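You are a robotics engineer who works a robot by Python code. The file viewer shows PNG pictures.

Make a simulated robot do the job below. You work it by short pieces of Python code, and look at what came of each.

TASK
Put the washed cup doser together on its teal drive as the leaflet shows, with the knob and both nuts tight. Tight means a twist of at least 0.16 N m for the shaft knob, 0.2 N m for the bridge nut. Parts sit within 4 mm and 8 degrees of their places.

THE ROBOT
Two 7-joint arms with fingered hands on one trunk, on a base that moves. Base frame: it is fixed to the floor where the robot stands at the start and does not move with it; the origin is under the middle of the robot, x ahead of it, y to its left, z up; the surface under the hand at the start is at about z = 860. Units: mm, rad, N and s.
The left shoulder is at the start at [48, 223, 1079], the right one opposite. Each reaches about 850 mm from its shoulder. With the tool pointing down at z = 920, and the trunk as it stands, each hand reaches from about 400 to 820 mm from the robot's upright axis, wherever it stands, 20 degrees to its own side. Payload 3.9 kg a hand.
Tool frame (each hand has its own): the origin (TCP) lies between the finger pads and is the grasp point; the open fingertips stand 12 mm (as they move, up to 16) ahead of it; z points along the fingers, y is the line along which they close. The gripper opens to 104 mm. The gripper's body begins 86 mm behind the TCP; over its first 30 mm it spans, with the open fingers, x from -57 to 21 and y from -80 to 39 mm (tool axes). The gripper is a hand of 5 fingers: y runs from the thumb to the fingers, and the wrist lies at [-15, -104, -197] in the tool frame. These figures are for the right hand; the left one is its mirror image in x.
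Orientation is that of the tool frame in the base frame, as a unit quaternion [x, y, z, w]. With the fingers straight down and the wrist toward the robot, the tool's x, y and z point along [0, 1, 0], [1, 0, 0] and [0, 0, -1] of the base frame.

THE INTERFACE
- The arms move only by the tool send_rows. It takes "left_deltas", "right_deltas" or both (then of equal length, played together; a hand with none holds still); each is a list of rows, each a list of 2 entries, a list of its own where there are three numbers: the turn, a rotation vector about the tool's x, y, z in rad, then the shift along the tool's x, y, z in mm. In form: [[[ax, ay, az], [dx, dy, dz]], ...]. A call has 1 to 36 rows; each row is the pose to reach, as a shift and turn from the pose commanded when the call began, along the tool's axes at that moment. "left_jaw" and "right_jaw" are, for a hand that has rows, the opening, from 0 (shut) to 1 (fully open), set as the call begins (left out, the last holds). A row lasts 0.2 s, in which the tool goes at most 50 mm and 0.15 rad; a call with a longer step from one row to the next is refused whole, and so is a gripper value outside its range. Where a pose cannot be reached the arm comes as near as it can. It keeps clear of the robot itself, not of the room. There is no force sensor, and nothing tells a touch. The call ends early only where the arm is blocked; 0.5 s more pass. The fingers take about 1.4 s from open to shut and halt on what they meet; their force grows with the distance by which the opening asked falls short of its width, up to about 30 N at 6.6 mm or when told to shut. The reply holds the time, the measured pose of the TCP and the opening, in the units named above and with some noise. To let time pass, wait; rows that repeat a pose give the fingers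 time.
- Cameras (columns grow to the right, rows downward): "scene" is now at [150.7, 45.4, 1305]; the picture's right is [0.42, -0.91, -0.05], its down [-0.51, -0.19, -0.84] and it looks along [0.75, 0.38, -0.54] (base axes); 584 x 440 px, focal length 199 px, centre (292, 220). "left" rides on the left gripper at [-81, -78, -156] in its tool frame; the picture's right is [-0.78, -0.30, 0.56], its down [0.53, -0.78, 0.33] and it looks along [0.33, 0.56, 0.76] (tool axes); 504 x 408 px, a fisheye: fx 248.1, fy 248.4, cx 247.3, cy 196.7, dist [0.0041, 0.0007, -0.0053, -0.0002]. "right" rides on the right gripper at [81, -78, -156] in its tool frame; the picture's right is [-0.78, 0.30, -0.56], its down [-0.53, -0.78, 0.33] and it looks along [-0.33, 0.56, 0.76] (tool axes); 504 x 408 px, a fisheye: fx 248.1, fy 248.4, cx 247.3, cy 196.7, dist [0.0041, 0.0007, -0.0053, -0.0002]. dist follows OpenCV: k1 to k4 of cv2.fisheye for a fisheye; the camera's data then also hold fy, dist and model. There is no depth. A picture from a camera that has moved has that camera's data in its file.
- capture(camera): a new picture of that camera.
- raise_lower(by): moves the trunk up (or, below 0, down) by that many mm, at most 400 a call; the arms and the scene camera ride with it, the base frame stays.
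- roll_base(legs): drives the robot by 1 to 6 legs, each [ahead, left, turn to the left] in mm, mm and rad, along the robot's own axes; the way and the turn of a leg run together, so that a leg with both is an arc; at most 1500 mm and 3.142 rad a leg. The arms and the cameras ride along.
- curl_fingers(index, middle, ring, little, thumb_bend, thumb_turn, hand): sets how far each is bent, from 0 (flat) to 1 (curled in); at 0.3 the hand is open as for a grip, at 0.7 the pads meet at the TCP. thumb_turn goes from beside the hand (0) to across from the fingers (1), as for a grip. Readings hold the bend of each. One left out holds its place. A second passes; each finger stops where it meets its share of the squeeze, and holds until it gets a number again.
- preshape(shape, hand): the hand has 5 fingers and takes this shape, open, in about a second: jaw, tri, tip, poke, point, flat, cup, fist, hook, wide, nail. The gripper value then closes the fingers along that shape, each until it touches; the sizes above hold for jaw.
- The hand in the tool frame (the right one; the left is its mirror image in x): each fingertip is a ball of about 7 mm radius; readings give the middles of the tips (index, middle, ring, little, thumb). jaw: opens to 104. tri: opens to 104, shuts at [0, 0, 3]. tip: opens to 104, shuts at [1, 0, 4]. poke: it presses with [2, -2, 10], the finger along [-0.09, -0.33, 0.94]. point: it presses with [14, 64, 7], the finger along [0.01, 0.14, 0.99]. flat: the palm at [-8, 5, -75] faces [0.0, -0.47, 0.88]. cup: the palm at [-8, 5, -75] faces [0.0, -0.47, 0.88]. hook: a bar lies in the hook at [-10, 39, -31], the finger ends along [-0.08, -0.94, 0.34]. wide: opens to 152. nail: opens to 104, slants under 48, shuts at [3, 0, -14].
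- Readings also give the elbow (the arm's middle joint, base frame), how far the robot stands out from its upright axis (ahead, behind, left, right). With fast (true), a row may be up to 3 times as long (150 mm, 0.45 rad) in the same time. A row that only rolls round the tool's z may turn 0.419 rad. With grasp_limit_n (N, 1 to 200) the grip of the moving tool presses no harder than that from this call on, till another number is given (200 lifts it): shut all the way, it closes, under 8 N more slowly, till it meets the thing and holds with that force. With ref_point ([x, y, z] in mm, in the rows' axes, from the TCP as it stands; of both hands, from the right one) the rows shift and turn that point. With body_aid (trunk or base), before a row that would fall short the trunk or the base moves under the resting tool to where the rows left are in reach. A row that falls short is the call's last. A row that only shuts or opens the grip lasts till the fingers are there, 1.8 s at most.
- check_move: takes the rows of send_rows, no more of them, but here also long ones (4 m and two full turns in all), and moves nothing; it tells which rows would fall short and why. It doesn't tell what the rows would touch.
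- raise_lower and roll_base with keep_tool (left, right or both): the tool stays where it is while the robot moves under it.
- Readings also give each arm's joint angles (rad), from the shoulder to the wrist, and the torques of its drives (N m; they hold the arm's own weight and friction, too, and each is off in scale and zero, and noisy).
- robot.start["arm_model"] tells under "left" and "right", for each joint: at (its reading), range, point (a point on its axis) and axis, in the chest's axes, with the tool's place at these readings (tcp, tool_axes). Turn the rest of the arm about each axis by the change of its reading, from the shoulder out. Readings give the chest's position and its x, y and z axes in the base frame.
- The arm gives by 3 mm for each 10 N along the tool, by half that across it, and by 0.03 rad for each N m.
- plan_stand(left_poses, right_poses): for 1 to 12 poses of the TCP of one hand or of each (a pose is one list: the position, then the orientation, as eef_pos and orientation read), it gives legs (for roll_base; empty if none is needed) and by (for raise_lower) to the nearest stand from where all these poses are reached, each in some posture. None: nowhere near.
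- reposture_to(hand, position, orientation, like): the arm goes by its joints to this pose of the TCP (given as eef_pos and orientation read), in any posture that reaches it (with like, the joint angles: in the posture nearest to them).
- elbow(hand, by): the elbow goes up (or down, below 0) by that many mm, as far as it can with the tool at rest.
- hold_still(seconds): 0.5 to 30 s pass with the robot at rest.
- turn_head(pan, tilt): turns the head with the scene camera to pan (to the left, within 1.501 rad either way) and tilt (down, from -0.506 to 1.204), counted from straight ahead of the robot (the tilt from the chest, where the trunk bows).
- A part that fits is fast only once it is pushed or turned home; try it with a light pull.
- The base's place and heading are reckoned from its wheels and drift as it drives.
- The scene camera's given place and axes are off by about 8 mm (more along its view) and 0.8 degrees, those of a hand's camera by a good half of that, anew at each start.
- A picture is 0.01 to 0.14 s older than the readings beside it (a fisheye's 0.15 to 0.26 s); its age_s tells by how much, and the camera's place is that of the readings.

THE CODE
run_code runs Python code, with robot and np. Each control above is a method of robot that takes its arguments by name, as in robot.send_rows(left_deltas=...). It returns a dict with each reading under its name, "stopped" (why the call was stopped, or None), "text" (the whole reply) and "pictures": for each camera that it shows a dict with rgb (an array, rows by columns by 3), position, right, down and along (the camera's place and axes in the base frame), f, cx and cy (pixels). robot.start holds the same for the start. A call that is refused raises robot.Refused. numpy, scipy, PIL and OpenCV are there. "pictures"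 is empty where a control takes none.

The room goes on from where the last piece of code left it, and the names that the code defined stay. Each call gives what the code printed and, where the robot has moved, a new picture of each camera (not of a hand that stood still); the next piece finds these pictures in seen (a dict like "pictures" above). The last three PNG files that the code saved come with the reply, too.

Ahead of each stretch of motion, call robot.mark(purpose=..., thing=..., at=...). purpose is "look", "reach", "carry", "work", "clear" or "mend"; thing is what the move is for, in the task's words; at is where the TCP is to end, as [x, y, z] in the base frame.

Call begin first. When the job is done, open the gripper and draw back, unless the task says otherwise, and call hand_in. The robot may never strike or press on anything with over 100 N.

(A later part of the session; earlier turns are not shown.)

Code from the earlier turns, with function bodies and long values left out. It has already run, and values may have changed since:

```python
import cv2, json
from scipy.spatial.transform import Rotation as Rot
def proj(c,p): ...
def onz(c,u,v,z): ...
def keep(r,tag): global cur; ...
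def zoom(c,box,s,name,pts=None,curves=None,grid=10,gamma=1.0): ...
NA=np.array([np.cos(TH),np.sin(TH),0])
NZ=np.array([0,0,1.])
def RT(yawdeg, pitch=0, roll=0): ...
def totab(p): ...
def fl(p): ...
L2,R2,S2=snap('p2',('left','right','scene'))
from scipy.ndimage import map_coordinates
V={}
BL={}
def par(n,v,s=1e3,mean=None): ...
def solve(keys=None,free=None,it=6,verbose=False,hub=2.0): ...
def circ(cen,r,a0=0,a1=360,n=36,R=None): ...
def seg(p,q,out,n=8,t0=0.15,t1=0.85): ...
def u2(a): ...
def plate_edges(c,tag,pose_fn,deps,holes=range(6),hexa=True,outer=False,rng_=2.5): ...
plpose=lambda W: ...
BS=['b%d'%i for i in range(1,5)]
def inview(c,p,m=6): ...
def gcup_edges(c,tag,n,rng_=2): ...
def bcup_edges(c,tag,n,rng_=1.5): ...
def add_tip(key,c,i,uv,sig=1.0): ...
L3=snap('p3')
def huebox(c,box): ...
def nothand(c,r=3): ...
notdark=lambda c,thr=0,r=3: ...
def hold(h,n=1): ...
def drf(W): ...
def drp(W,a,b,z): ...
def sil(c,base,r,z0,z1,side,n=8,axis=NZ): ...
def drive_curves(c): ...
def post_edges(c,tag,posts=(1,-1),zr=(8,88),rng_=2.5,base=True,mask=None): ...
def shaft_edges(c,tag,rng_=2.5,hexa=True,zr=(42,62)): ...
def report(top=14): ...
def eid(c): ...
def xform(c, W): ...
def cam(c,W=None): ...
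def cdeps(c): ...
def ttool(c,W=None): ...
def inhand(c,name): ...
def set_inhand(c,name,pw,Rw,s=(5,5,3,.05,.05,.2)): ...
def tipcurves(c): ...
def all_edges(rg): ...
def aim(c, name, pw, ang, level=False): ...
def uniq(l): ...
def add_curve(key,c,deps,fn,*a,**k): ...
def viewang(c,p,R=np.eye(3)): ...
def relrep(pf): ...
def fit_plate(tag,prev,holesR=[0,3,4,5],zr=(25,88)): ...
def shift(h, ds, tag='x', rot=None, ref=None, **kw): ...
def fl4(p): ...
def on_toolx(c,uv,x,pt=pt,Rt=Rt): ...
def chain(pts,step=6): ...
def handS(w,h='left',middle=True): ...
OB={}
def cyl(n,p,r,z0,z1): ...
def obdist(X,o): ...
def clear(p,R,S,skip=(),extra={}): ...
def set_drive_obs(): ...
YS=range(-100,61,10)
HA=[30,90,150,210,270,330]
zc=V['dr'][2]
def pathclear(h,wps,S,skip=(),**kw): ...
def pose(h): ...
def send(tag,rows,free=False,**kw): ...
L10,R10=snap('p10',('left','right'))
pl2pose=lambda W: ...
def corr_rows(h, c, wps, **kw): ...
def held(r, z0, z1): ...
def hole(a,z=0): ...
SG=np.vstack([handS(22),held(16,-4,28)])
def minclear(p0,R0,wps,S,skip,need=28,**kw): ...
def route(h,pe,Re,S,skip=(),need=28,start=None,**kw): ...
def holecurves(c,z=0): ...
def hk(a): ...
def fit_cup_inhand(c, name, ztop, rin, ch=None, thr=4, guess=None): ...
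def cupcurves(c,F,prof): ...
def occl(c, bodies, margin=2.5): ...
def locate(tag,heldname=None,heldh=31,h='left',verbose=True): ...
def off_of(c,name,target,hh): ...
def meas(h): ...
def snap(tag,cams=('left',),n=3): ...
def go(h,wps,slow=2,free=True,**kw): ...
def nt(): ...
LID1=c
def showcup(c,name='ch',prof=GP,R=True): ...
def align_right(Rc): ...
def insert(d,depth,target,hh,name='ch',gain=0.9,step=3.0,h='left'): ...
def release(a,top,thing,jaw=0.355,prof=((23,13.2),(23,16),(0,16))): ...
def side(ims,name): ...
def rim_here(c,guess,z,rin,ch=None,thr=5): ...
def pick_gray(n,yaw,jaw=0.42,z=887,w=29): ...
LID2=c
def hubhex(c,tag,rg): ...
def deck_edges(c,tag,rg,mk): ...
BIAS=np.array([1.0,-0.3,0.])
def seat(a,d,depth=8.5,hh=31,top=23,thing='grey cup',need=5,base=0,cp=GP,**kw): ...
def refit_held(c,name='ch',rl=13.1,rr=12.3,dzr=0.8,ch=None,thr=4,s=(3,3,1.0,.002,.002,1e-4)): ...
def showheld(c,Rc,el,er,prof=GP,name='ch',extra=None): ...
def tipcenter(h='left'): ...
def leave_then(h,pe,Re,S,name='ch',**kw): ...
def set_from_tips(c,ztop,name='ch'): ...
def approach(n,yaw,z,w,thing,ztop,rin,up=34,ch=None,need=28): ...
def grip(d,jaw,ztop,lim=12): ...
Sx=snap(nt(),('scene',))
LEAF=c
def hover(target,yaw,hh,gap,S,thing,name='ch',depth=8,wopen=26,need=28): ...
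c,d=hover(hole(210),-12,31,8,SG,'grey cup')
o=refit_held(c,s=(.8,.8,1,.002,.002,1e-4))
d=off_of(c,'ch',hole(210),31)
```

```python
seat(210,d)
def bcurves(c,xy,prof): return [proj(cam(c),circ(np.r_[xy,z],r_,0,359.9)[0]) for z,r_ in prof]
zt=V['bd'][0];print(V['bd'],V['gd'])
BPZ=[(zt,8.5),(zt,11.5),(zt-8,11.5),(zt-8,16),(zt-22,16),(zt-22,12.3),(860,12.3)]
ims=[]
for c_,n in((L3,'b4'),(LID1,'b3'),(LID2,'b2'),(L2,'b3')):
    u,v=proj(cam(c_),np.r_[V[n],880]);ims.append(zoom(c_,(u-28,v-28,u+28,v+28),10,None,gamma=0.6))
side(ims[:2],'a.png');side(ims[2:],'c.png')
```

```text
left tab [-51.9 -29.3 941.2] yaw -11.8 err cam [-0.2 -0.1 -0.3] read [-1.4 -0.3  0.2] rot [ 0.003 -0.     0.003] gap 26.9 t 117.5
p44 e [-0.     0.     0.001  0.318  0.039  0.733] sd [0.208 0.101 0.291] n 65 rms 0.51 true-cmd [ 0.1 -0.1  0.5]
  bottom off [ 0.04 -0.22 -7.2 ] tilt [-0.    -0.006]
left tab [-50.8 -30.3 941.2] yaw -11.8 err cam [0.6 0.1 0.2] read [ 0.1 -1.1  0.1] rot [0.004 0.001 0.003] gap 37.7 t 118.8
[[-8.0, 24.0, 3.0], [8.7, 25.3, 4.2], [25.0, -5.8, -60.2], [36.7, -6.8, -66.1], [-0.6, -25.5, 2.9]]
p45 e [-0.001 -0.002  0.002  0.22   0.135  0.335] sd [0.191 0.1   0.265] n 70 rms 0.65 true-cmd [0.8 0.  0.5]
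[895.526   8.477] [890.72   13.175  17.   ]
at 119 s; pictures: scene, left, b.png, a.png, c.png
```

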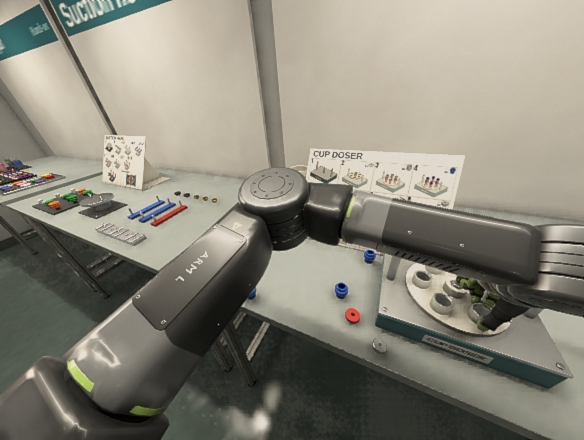

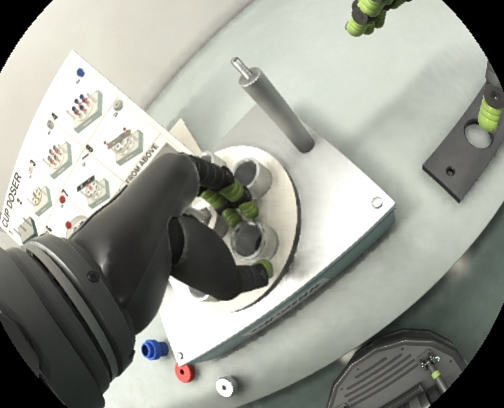

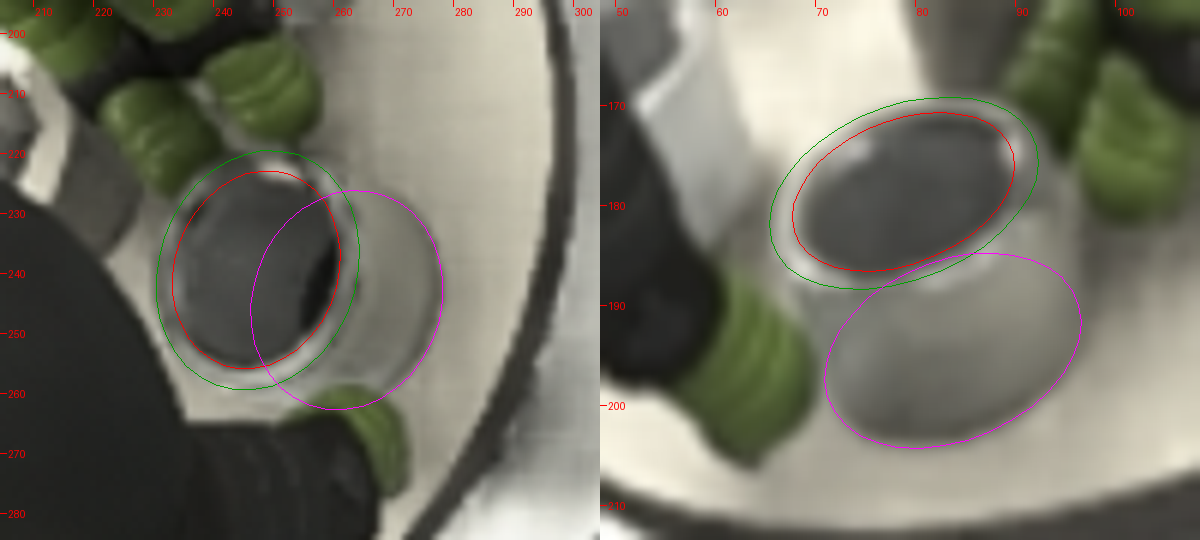

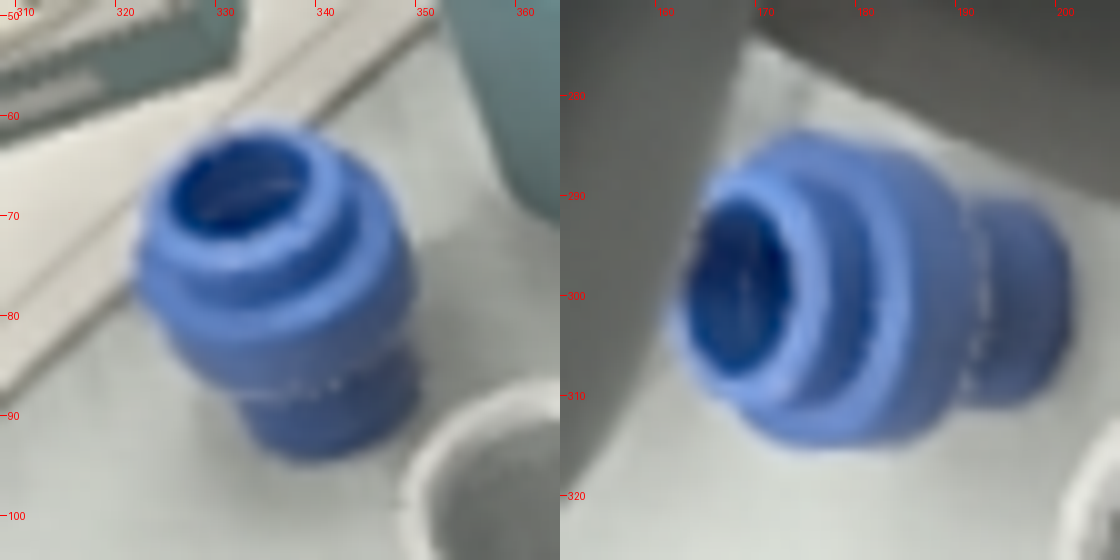

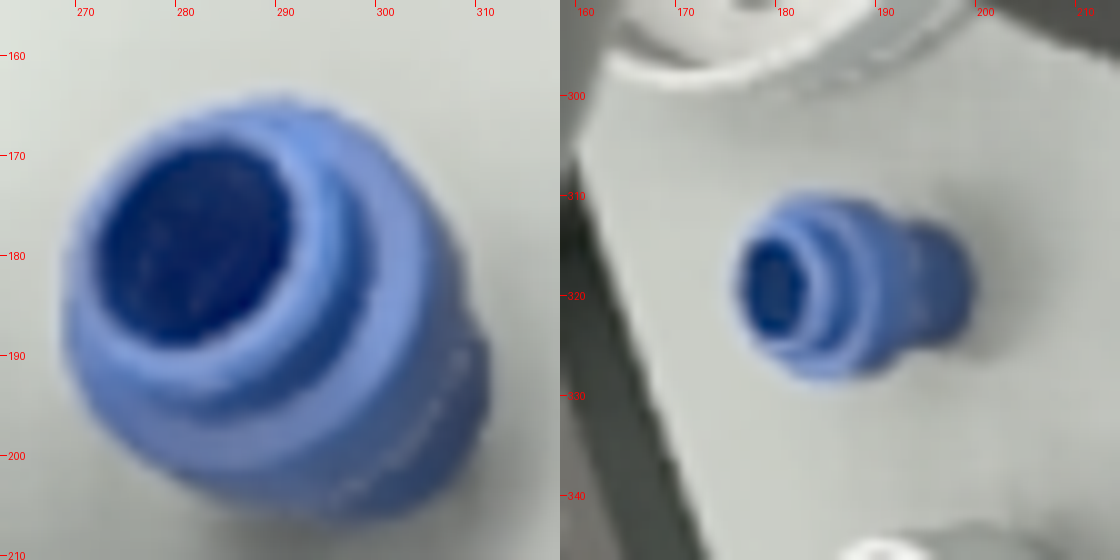

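```python
BLU=[.3,.3,.4]
ims=[]
BPZ=[(zt,8.5),(zt,11.7),(zt-8,16),(zt-19,16),(860,11.7)]
for c_,n in((L3,'b4'),(LID1,'b3'),(LID2,'b2'),(L10,'b1')):
    xy=rim_here(c_,V[n],zt,8.48,BLU,3)
    u,v=proj(cam(c_),np.r_[V[n],880]);ims.append(zoom(c_,(u-28,v-28,u+28,v+28),10,None,gamma=0.6,curves=bcurves(c_,xy,BPZ)))
side(ims[:2],'a.png');side(ims[2:],'c.png')
for n in BS:
    print(n,'  ',' '.join('%4.0f'%clear(np.r_[V[n],886],RT(y),handS(29),skip=[n])[0] for y in YS),totab(np.r_[V[n],0]).round())
print('     ',' '.join('%4d'%y for y in YS))
for a in HA:
    ex={'c%d'%b:('c',hole(b)[:2],16,zc,V['pl2'][2]+42) for b in HA if b!=a}
    print('%3d  '%a,' '.join('%4.0f'%clear(hole(a,33),RT(y),handS(26),skip=['drive','c%d'%a],extra=ex)[0] for y in YS))
```

```text
seen at [ 0.2 -0.2] n 26 rms 0.38
seen at [-2.5 -0.1] n 14 rms 0.56
Traceback (most recent call last):
  File "code66", line 6, in <module>
    xy=rim_here(c_,V[n],zt,8.48,BLU,3)
  File "code53", line 7, in rim_here
    f=BL.pop(('tmp',))[1](V);print('seen at',(V['tmp']-guess[:2]).round(1),'n',len(f),'rms %.2f'%np.sqrt(np.mean(f**2)));assert len(f)>14
                                                                                                                                ^^^^^^^^^
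AssertionError
at 119 s; pictures: none, as the robot has not moved
```

```python
def nothand(c,r=3):
    im=np.asarray(c['rgb'],np.float32);g=im.max(2)
    green=(im[...,1]-im[...,2]>25)&(im[...,1]>=im[...,0])
    bad=cv2.morphologyEx(((g<45)&(im[...,2]-im[...,0]<15)).astype(np.uint8),cv2.MORPH_OPEN,np.ones((4,4),np.uint8))|green.astype(np.uint8)
    m=cv2.dilate(bad,np.ones((2*r+1,2*r+1),np.uint8))==0
    return lambda uv:m[np.clip(uv[:,1].round().astype(int),0,m.shape[0]-1),np.clip(uv[:,0].round().astype(int),0,m.shape[1]-1)]
ims=[]
for c_,n in((L3,'b4'),(LID1,'b3'),(LID2,'b2'),(L10,'b1')):
    xy=rim_here(c_,V[n],zt,8.48,BLU,3)
    u,v=proj(cam(c_),np.r_[V[n],880]);ims.append(zoom(c_,(u-28,v-28,u+28,v+28),10,None,gamma=0.6,curves=bcurves(c_,xy,BPZ)))
side(ims[:2],'a.png');side(ims[2:],'c.png')
for n in BS:
    print(n,'  ',' '.join('%4.0f'%clear(np.r_[V[n],886],RT(y),handS(29),skip=[n])[0] for y in YS),totab(np.r_[V[n],0]).round())
print('     ',' '.join('%4d'%y for y in YS))
for a in HA:
    ex={'c%d'%b:('c',hole(b)[:2],16,zc,V['pl2'][2]+42) for b in HA if b!=a}
    print('%3d  '%a,' '.join('%4.0f'%clear(hole(a,33),RT(y),handS(26),skip=['drive','c%d'%a],extra=ex)[0] for y in YS))
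```

```text
seen at [-0.1 -0. ] n 36 rms 0.36
seen at [-2.3  0.3] n 36 rms 0.39
seen at [-1.7  2.4] n 36 rms 0.34
seen at [-0.6 -0.4] n 36 rms 0.48
b1      14   18   22   28   31   33   38   33   28   23   19   15   12   10    9   11   -0 [-49. 218.   0.]
b2     156  155  154  155  157  157  153  152  152  154  154  149  147  146  147  150  150 [-135.  427.    0.]
b3      24   18   12    7    2   -1   -3   -4   -4   -3   -3   -3   -2    1    5    9   15 [ 31. 568.   0.]
b4     -12  -14  -15   -9   -4    1    6    4   -6   -4    5    5    0   -8  -11  -10  -14 [ 95. 170.   0.]
      -100  -90  -80  -70  -60  -50  -40  -30  -20  -10    0   10   20   30   40   50   60
 30     -1    2    2    2    4    4    1    0    1    4    9    9    4    2    4    8    9
 90     -6   -9   -6    1    3   -0   -1    2    2    1   -0   -3   -6   -5    1    4    2
150     -1    2    2    2    4    2    0    3    5    5    3   -0   -1    2    2    2    4
210      1    0    1    4    3   -0   -1    2    2    2    4    1   -0    3    4    5    3
270     -6   -2   -1    1    5    4    1    0    1    4    3   -0   -1    2    2    2    4
330      1    0    1    4    9    9    4    1    3    7    9    4    1    0    1    4    3
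at 119 s; pictures: a.png, c.png
```

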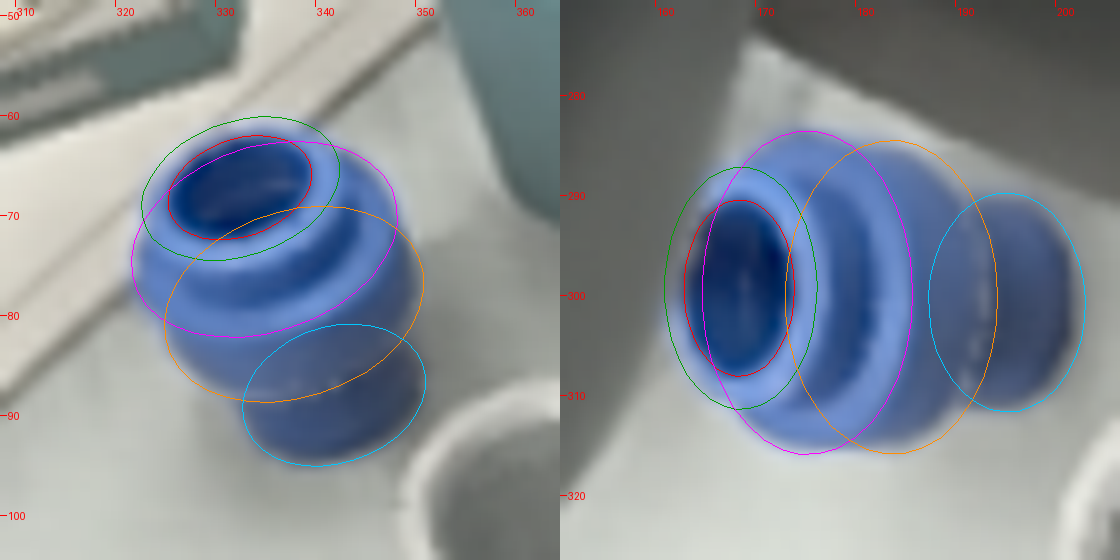

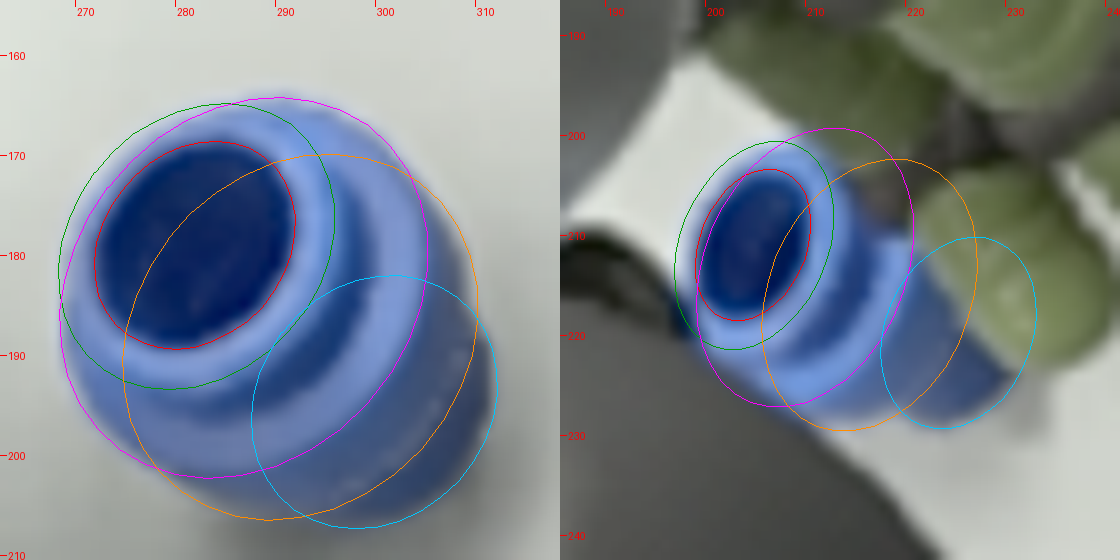

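```python
BP=[(0,8.5),(8,16),(18,16),(35.5,11.5)]
SB=np.vstack([handS(22),held(16,-9,28)])
def fit_blue(c,s=(1.5,1.5,0.8,.002,.002,1e-4),right=False,tilt=False):
    name='ch';F=inhand(c,name);par(name,V[name],s);ks=[];er=None;Rc=None
    if right:Rc=snap(c['tag'],('right',));align_right(Rc)
    def blueness(cc): 
        d=dict(cc);im=np.asarray(cc['rgb'],np.float32);d['rgb']=np.repeat(np.clip((im[...,2]-im[...,0])/(im[...,2]+15)*300,0,110)[...,None],3,2);return d
    for rg in(3,2,1.2):
        el=[add_curve((name,'rim'),c,[name],lambda W:circ(F(W)[0],8.48,n=36,R=F(W)[1]),+1,rg,ch=BLU,thr=3,neff=10,mask=nothand(c,1))]
        if right:
            er=[add_curve((name,'rimR'),Rc,[name],lambda W:circ(F(W)[0],8.3,n=36,R=F(W)[1]),+1,rg,ch=BLU,thr=4,neff=8,sig=.5,mask=nothand(Rc,1))]
            for cc,L_,t in((c,el,'L'),(Rc,er,'R')):
                for sd_ in(1,-1):
                    f=lambda W,sd_=sd_,cc=cc:sil(cam(cc),F(W)[0],W['bsp'][0],-32,-25,sd_,5,F(W)[1][:,2])
                    if t=='R':L_.append(add_curve((name,'sp',t,sd_),blueness(cc),[name,'bsp'],f,-1,rg,thr=10,neff=2,sig=.5,mask=nothand(cc,1)))
                if t=='L':
                    a=viewang(cc,*F(V))
                    L_.append(add_curve((name,'bot',t),blueness(cc),[name,'bsp'],lambda W:circ(F(W)[0]-F(W)[1][:,2]*35,W['bsp'][1],a-25,a+25,8,F(W)[1]),-1,rg,thr=10,neff=2,sig=.7,mask=nothand(cc,1)))
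        ks=[k for k in BL if k[0]==name];solve(keys=ks,free=[name],it=3)
    print('in hand',V[name][:5],[(k[1],len(BL[k][1](V)),round(float(np.sqrt(np.mean(BL[k][1](V)**2))),2)) for k in ks])
    for k in ks:BL.pop(k)
    return Rc,np.vstack(el),(np.vstack(er) if right else None)
par('bsp',[11.9,11.3])
for k in[k for k in BL if k[0]=='ch']:BL.pop(k)
def pick_blue(n,yaw,jaw=0.42,w=29,z=887):
    c,d=approach(n,yaw,z,w,'blue cup',V['bd'][0],8.48,up=38,ch=BLU)
    c=grip(d,jaw,V['bd'][0]);o=fit_blue(c)
    zoom(c,(205,195,305,285),7,'a.png',pts=o[1],curves=cupcurves(c,inhand(c,'ch'),BP));assert 22<cur['left_finger_gap']<32
    return c
def rimcurves(a): return lambda c:[proj(cam(c),circ(hole(a,23),13.2,0,359.9)[0])]
def hover_blue(a,yaw):
    c,d=hover(hole(a,23),yaw,35.5,8,SB,'blue cup',depth=17.5-1e-3)
    o=fit_blue(c,(1,1,1,.03,.03,1e-4),right=True);d=off_of(c,'ch',hole(a,23),35.5);showheld(c,*o,prof=BP,extra=rimcurves(a));return c,d
c=pick_blue('b1',-45)
```

```text
grasp clearance (np.float64(35.54147156293179), 'drive')
route clear 29 postLs rows 12 [[-51.0, -30.0, 986.0], [-120.0, 57.0, 1040.0], [-49.0, 218.0, 990.0], [-49.0, 218.0, 925.0]]
left tab [-48.2 217.2 924.7] yaw -45.0 err cam [ 2.1 -2.1 -1.3] read [0.6 0.1 0.1] rot [ 0.    -0.004 -0.   ] gap 38.0 t 122.0
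seen at [-1.5  1.1] n 32 rms 0.44
left tab [-51.8 218.7 886.9] yaw -45.1 err cam [-0.4 -2.2 -1.2] read [-1.9 -0.6  0.3] rot [ 0.001 -0.    -0.002] gap 43.2 t 123.2
left tab [-51.6 218.  887.6] yaw -45.1 err cam [ 0.  -2.1 -0.3] read [-0.9 -1.   0.9] rot [ 0.001 -0.001 -0.   ] gap 25.7 t 124.6
tips (array([ 4.584, -2.264]), np.float64(22.96670855447333)) in hand [ 4.684 -2.564 -7.933]
in hand [ 3.39  -1.255 -8.215  0.001 -0.002] [('rim', 20, 1.28)]
at 125 s; pictures: scene, left, a.png
```

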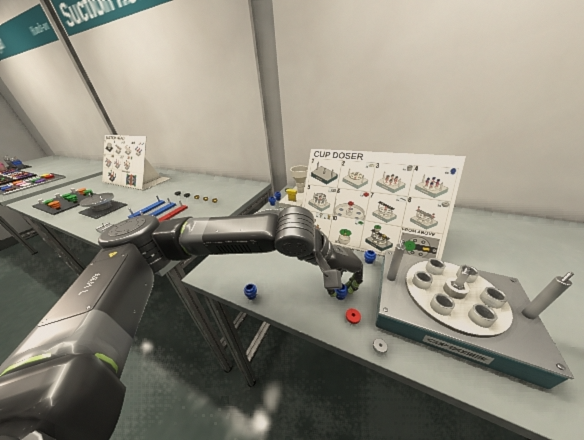

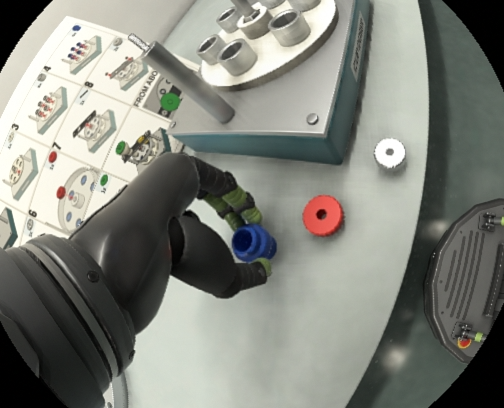

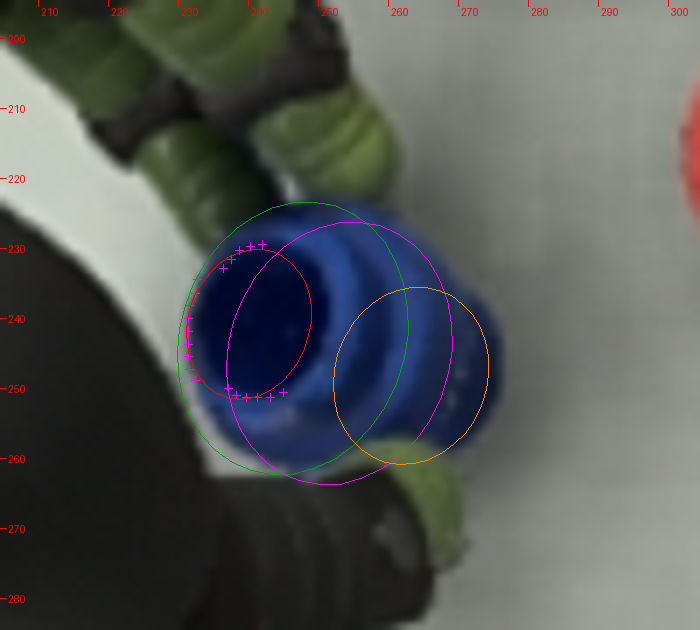

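```python
def bore_init(c,name='ch'):
    im=cv2.GaussianBlur(np.asarray(c['rgb'],np.float32),(0,0),0.7);F=inhand(c,name);p,R=F(V);u,v=proj(cam(c),p)
    # matched ring filter: dark inside, bright rim
    cc=cam(c);best=None;g=im@np.array(BLU,np.float32);blue=im[...,2]-im[...,0]
    for dx in np.arange(-6,6.1,0.5):
        for dy in np.arange(-6,6.1,0.5):
            q=p+R@[dx,dy,0];a=proj(cc,circ(q,7,n=20,R=R)[0]);b=proj(cc,circ(q,9.8,n=20,R=R)[0])
            s=np.mean(np.clip(map_coordinates(blue,[b[:,1],b[:,0]],order=1)-map_coordinates(blue,[a[:,1],a[:,0]],order=1),-15,35))
            if best is None or s>best[0]:best=(s,q)
    pt,Rt=ttool(c);V[name][:3]=Rt.T@(best[1]-pt)
_fb=fit_blue
def fit_blue(c,*a,**k):
    bore_init(c);return _fb(c,*a,**k)
o=fit_blue(c);zoom(c,(205,195,305,285),7,'a.png',pts=o[1],curves=cupcurves(c,inhand(c,'ch'),BP))
USETIPS=False
def hover(target,yaw,hh,gap,S,thing,name='ch',depth=8,wopen=26,need=28,skip=()):
    x=V[name];R=RT(yaw);M=R@Rot.from_rotvec([x[3],x[4],0]).as_matrix()@np.diag([1,-1,-1.])
    p=target+NZ*gap+M[:,2]*hh-R@x[:3]
    print('place clearance',clear(p-NZ*(gap+depth),R,handS(wopen),skip=['drive','plate']+list(skip)))
    wps=route('left',p-BIAS,R,S,need=need);robot.mark(purpose='carry',thing=thing,at=fl(p-NZ*(gap+depth)))
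    go('left',wps,slow=3)
    c=locate(nt(),name,hh);return c,off_of(c,name,target,hh)
assert abs(V['ch'][0])<4
c,d=hover_blue(90,-62)
```

```text
in hand [ 0.67  -2.349 -9.109  0.001 -0.002] [('rim', 30, 0.53)]
place clearance (np.float64(2.0658801809485006), 'c90')
route clear 29 postL rows 11 [[-50.0, 219.0, 962.0], [-88.0, 115.0, 1040.0], [-1.0, 59.0, 1045.0], [-1.0, 59.0, 980.0]]
left tab [ -0.   57.6 979.4] yaw -62.0 err cam [-0.1 -1.  -1.3] read [ 1.3 -0.7 -0.8] rot [0.002 0.003 0.   ] gap 25.2 t 127.9
p48 e [-0.001 -0.001 -0.     1.816 -0.233  0.544] sd [0.131 0.108 0.258] n 124 rms 0.69 true-cmd [ 1.1 -1.4 -0.5]
  bottom off [ 0.35 -1.03  7.26] tilt [ 0.003 -0.002]
in hand [ 2.03  -1.437 -8.713 -0.011  0.002] [('rim', 29, 0.53), ('rimR', 28, 0.24), ('bot', 4, 0.93), ('sp', 5, 0.84)]
  bottom off [ 2.3  -1.5   6.86] tilt [-0.006  0.006]
at 128 s; pictures: scene, left, a.png, c.png
```

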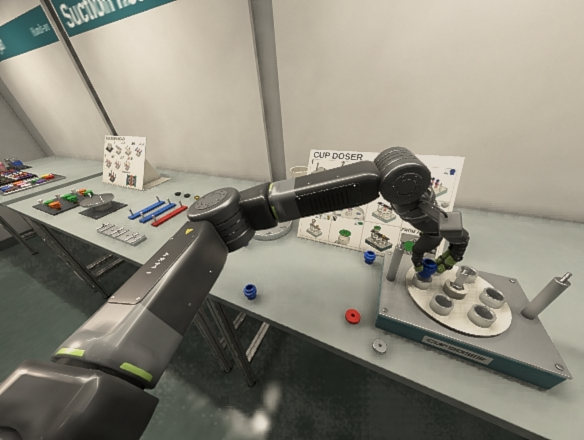

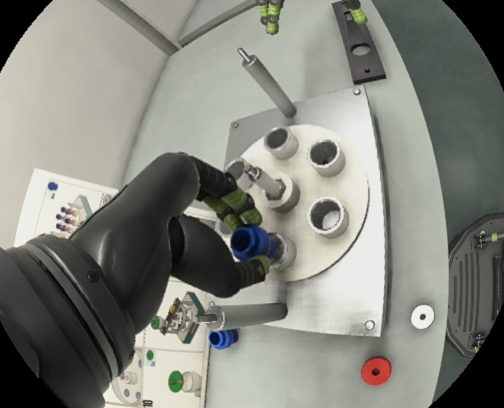

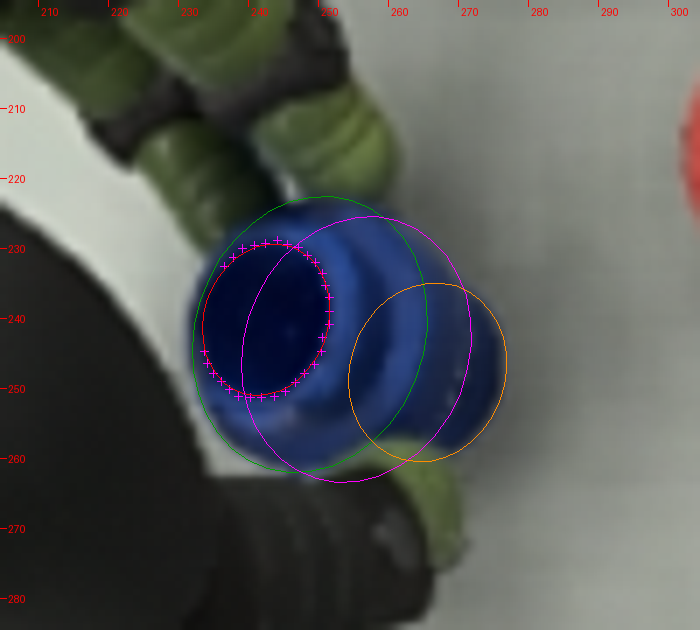

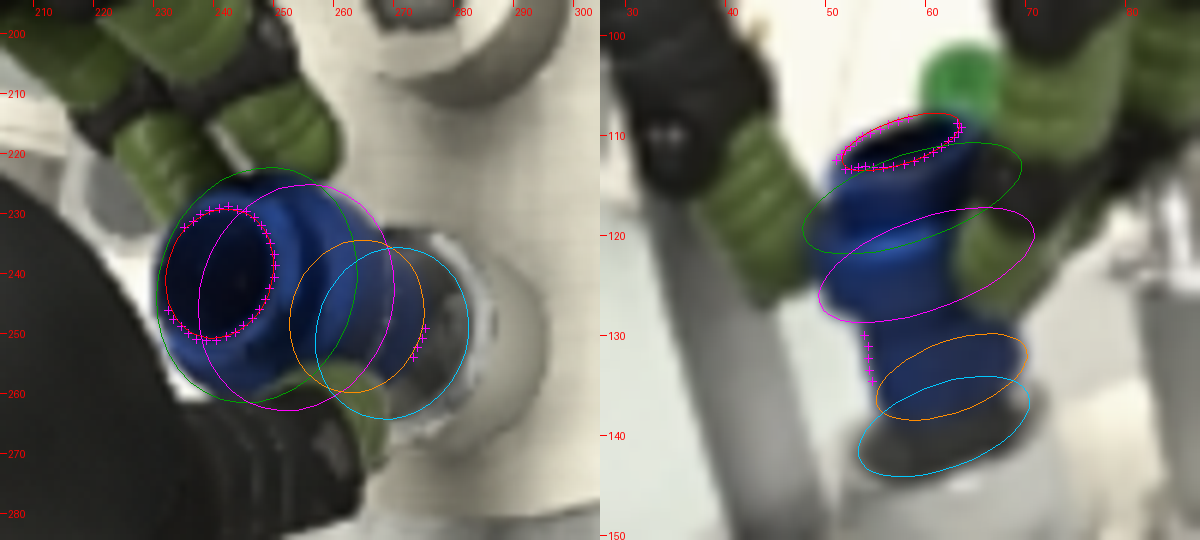

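```python
BSEAT=((41,8.5),(33,16),(23,16))
def seat_blue(a,d): return seat(a,d,depth=18,hh=35.5,top=41,thing='blue cup',need=14,base=23,cp=BP,prof=BSEAT)
seat_blue(90,d-0.4*NA)
```

```text
left tab [ -2.1  60.4 955.6] yaw -62.0 err cam [-0.4 -1.1  0.3] read [0.1 1.3 0.5] rot [0.002 0.002 0.   ] gap 24.9 t 130.1
p49 e [ 0.001  0.001 -0.001  1.311  0.653  0.271] sd [0.116 0.085 0.238] n 124 rms 0.81 true-cmd [ 0.7 -0.7  0.6]
  bottom off [  0.24   0.62 -16.91] tilt [-0.007  0.005]
left tab [ -2.5  60.2 956. ] yaw -61.8 err cam [-0.4 -0.4  0. ] read [-0.4  0.6  1.1] rot [0.001 0.001 0.003] gap 37.0 t 131.7
[[-9.4, 25.2, 4.8], [8.9, 25.6, 4.0], [24.2, -7.5, -58.6], [36.8, -8.3, -62.9], [0.0, -27.3, 2.4]]
p50 e [-0.001 -0.001 -0.002  1.199  0.831  0.067] sd [0.123 0.087 0.258] n 114 rms 0.80 true-cmd [0.9 0.1 0.1]
at 132 s; pictures: scene, left, b.png
```

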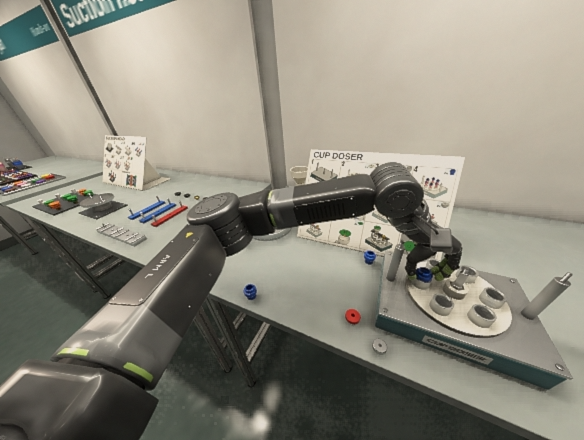

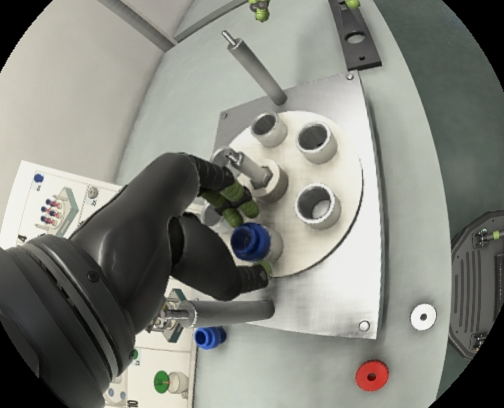

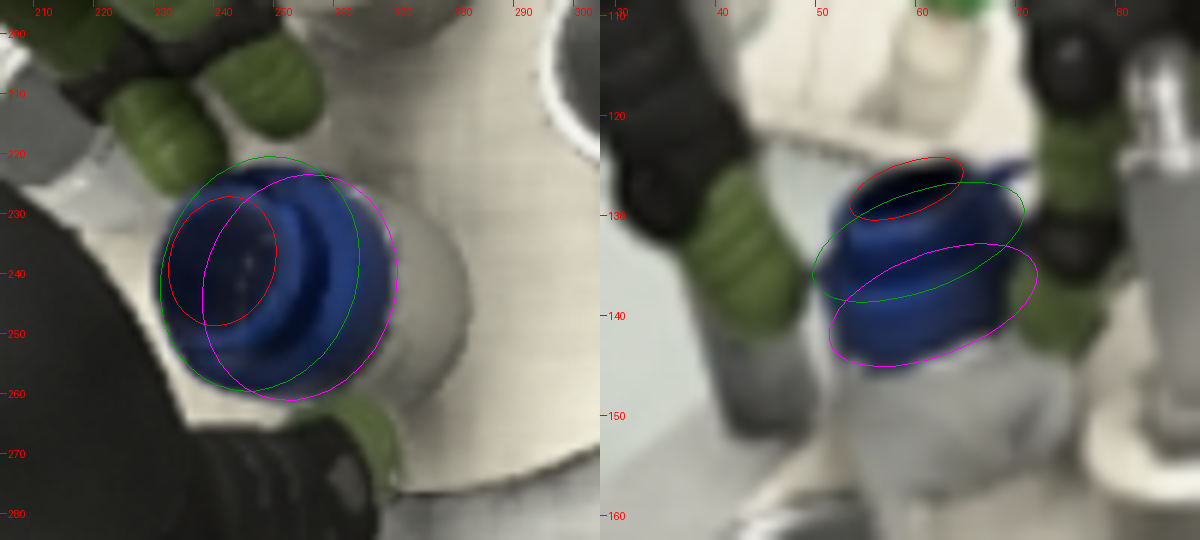

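```python
print([(y,'%.0f%s'%clear(np.r_[V['b4'],887],RT(y),handS(27),skip=['b4'])) for y in range(-50,25,5)])
c,d=approach('b4',-40,887,27,'blue cup',V['bd'][0],8.48,up=38,ch=BLU);print(d)
zoom(c,(170,110,350,320),5,'b.png',curves=[proj(cam(c),circ(np.r_[V['tmp'],V['bd'][0]],8.5,0,359.9)[0])]+drive_curves(c))
```

```text
[(-50, '1drive'), (-45, '3drive'), (-40, '6drive'), (-35, '7leaflet'), (-30, '5postLs'), (-25, '-1postLs'), (-20, '-5postLs'), (-15, '-6postLs'), (-10, '-3postLs'), (-5, '1postLs'), (0, '7leaflet'), (5, '7leaflet'), (10, '8leaflet'), (15, '7postLs'), (20, '1postLs')]
grasp clearance (np.float64(5.826305105479223), 'drive')
route clear 28 postLs rows 11 [[-1.0, 62.0, 1060.0], [32.0, 99.0, 1080.0], [95.0, 170.0, 1020.0], [95.0, 170.0, 925.0]]
left tab [ 96.4 171.4 924.6] yaw -39.8 err cam [ 1.1  0.7 -1.7] read [0.7 2.  0. ] rot [0.002 0.003 0.003] gap 36.8 t 134.7
seen at [-0.7  1.3] n 36 rms 0.35
[ -1.001  -0.391 -37.894]
at 135 s; pictures: scene, left, b.png
```

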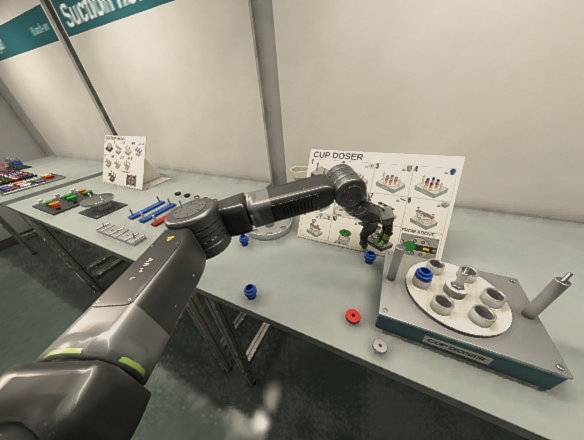

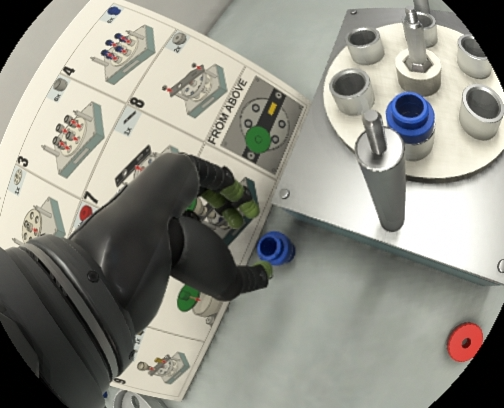

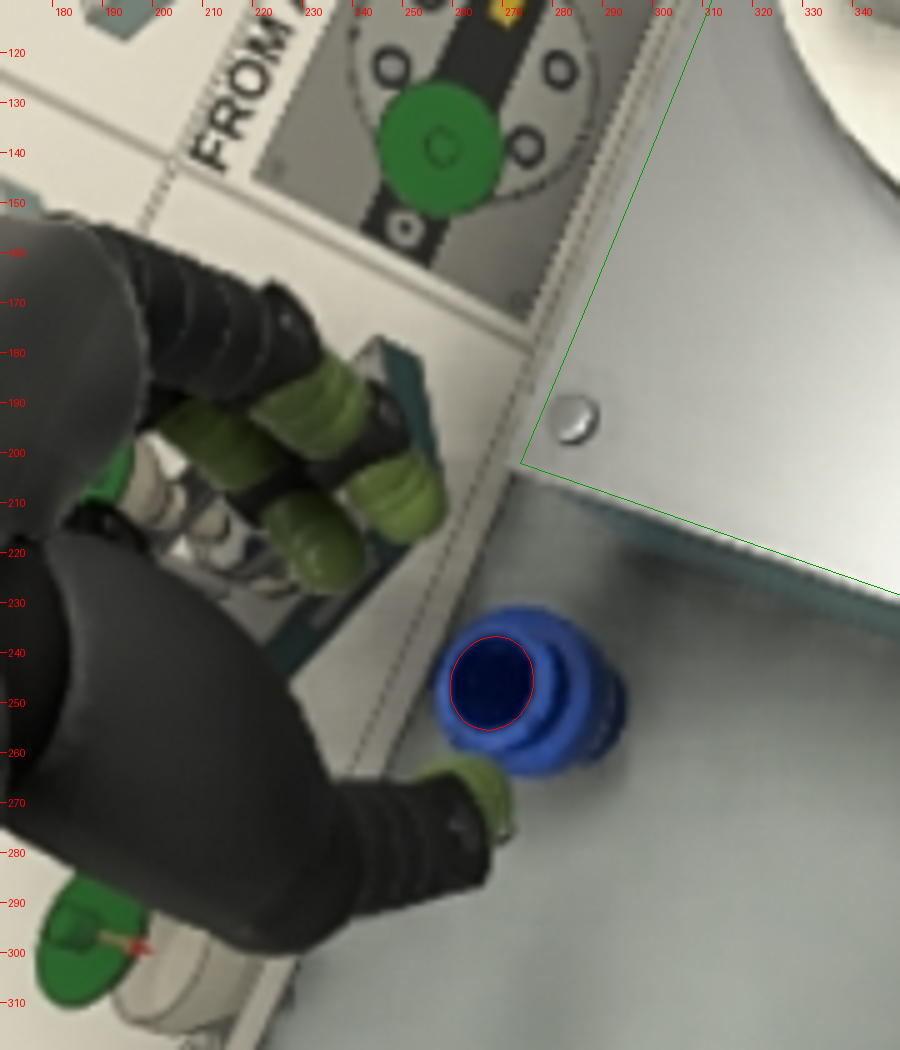

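```python
for uv in((270.5,207),(260,229),(229,294),(184,401)):print(totab(onz(cam(c),*uv,861)).round(1))
c=grip(d,None,V['bd'][0]);o=fit_blue(c);assert 22<cur['left_finger_gap']<32
zoom(c,(205,195,305,285),7,'a.png',pts=o[1],curves=cupcurves(c,inhand(c,'ch'),BP))
c,d=hover_blue(270,-57)
```

```text
[132.  133.9 861. ]
[133.1 160.5 861. ]
[135.3 242.  861. ]
[126.  413.9 861. ]
left tab [ 93.  169.7 888.2] yaw -39.9 err cam [-1.6 -0.7 -0.1] read [-1.  -1.1  1.6] rot [0.001 0.002 0.001] gap 36.8 t 135.9
left tab [ 93.  169.7 888.3] yaw -39.9 err cam [-1.3 -0.4 -0.2] read [-0.7 -0.9  1.4] rot [0.001 0.003 0.001] gap 24.0 t 137.4
tips (array([ 0.41 , -1.347]), np.float64(20.85330378220689)) in hand [ 0.51  -1.647 -7.233]
in hand [ 0.332 -1.422 -8.135 -0.005  0.   ] [('rim', 35, 0.61)]
place clearance (np.float64(3.557680983897976), 'c270')
route clear 33 postLs rows 13 [[94.0, 170.0, 992.0], [33.0, 21.0, 1080.0], [0.0, -60.0, 1046.0], [0.0, -60.0, 981.0]]
left tab [  1.3 -59.1 980.1] yaw -57.0 err cam [ 0.5 -0.2 -0.5] read [ 0.8  1.4 -1.4] rot [-0.002 -0.002 -0.   ] gap 24.1 t 141.0
p53 e [-0.     0.002 -0.001  0.584  0.473  1.199] sd [0.191 0.116 0.329] n 74 rms 0.58 true-cmd [ 0.9 -0.2  0.9]
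  bottom off [0.26 0.46 8.66] tilt [-0.004  0.007]
in hand [ 0.051 -1.467 -8.917  0.004  0.01 ] [('rim', 31, 0.46), ('rimR', 29, 0.23), ('bot', 8, 0.31), ('sp', 4, 1.9), ('sp', 4, 1.46)]
  bottom off [0.12 0.8  9.44] tilt [-0.007 -0.006]
at 141 s; pictures: scene, left, a.png, c.png
```

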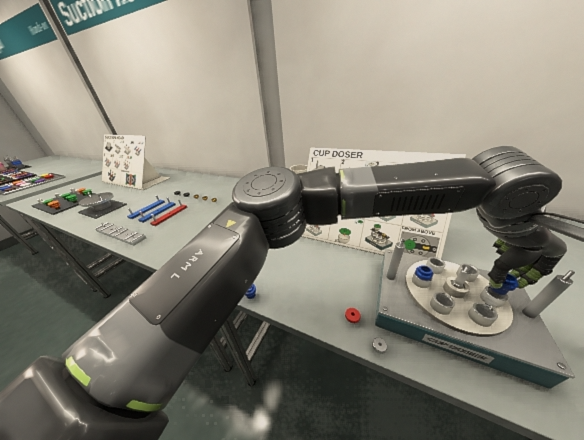

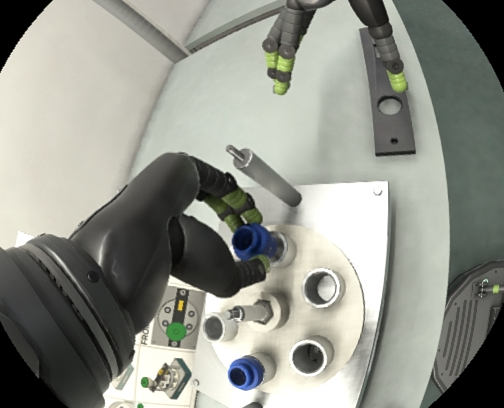

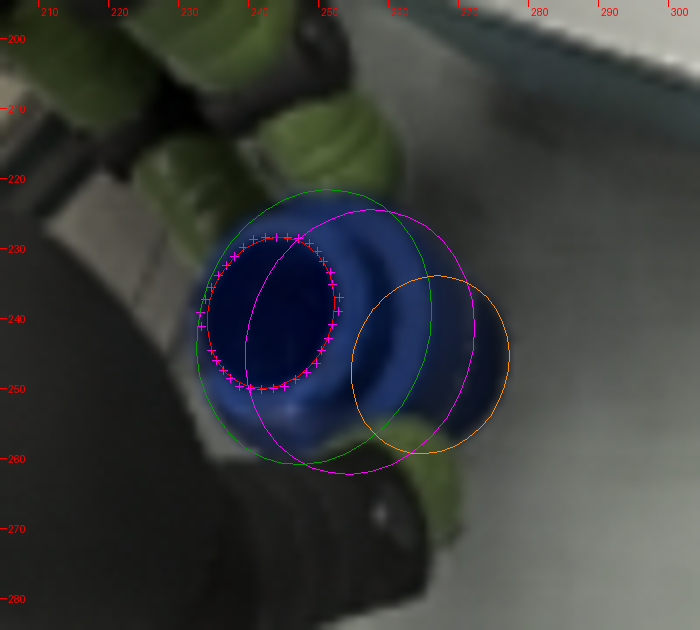

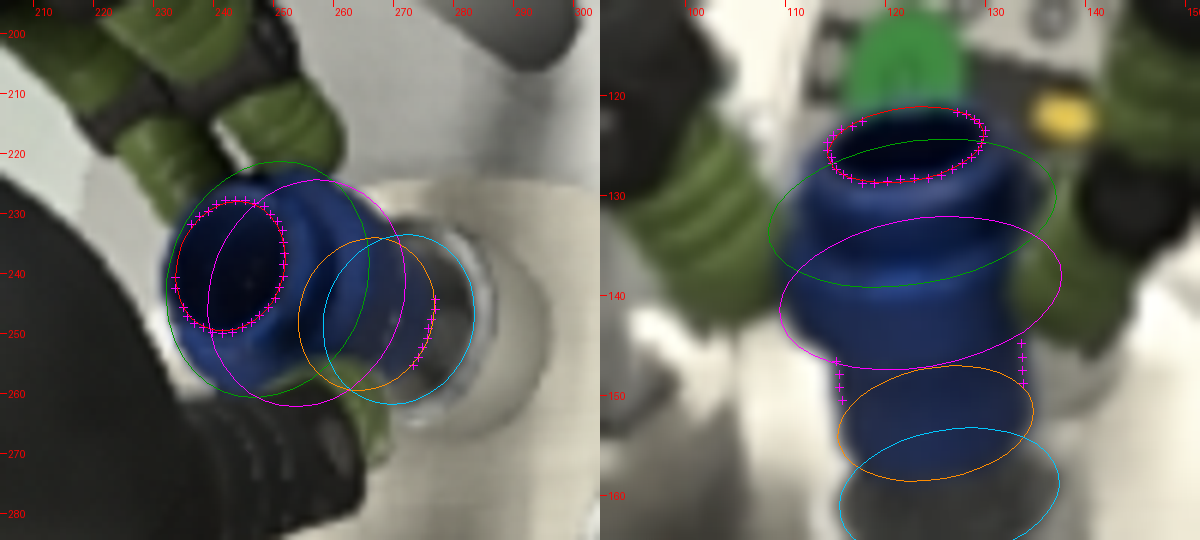

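```python
V['bsp'][0]=11.0
assert seat_blue(270,d)
c=pick_blue('b2',-60)
c,d=hover_blue(210,-66)
```

```text
left tab [ -0.  -61.3 956. ] yaw -57.0 err cam [-1.  -1.2  1.8] read [ 0.1 -0.9  2.7] rot [-0.003 -0.003  0.   ] gap 24.1 t 143.0
p54 e [-0.     0.001 -0.001  1.236  0.728  1.006] sd [0.168 0.092 0.283] n 76 rms 0.63 true-cmd [ 0.1 -0.6  2.8]
  bottom off [ -0.73  -0.28 -16.18] tilt [-0.008 -0.004]
left tab [ -0.1 -61.9 953.4] yaw -57.0 err cam [-0.3 -2.7 -0.4] read [ 0.  -1.3 -0. ] rot [-0.002 -0.002 -0.   ] gap 38.5 t 144.5
[[-8.4, 26.2, 3.9], [8.7, 26.1, 2.9], [25.3, -8.9, -56.3], [36.8, -8.1, -61.9], [-0.3, -26.3, 2.9]]
p55 e [-0.001  0.001  0.     0.863  2.168  1.102] sd [0.15  0.082 0.252] n 79 rms 0.76 true-cmd [ 0.4 -0.7  0.7]
grasp clearance (np.float64(160.38465633298495), 'b3')
route clear 35 postR rows 17 [[-0.0, -59.0, 1029.0], [-47.0, 111.0, 1080.0], [-135.0, 427.0, 960.0], [-135.0, 427.0, 925.0]]
left tab [-136.2  425.8  925.9] yaw -60.2 err cam [-0.7 -2.6 -0.1] read [-1.2 -1.   1.2] rot [-0.001 -0.002 -0.004] gap 38.5 t 149.4
seen at [-1.4  1.7] n 32 rms 0.41
left tab [-133.1  428.2  885.9] yaw -60.2 err cam [ 1.7  0.5 -1.8] read [ 1.5  0.  -0.9] rot [-0.    -0.002 -0.003] gap 42.9 t 150.5
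left tab [-133.1  428.2  886.2] yaw -60.2 err cam [ 1.2  0.4 -1.3] read [ 1.1 -0.  -0.3] rot [ 0.    -0.003 -0.003] gap 25.4 t 151.8
tips (array([-0.34 , -0.292]), np.float64(21.208511984065975)) in hand [-0.24  -0.592 -9.365]
in hand [-2.174 -2.373 -9.959  0.003 -0.002] [('rim', 29, 0.38)]
place clearance (np.float64(1.5067558043259375), 'c210')
route clear 31 c150 rows 15 [[-134.0, 428.0, 932.0], [-104.0, 268.0, 1000.0], [-49.0, -31.0, 1014.0], [-49.0, -31.0, 979.0]]
left tab [-47.1 -32.1 978. ] yaw -66.1 err cam [ 3.3 -1.8 -1.5] read [ 2.1 -0.5 -1.4] rot [-0.     0.001 -0.001] gap 23.7 t 155.8
p58 e [-0.002  0.001  0.     0.56   0.116 -0.005] sd [0.16  0.205 0.299] n 74 rms 0.48 true-cmd [ 2.7 -2.4 -1.2]
  bottom off [ 2.28 -2.17  6.48] tilt [ 0.005 -0.001]
in hand [-2.441 -1.819 -9.344 -0.014  0.042] [('rim', 26, 0.41), ('rimR', 28, 0.5), ('bot', 7, 0.54), ('sp', 5, 0.63)]
  bottom off [ 3.95 -2.7   5.89] tilt [-0.042 -0.003]
at 156 s; pictures: scene, left, b.png, a.png, c.png
```

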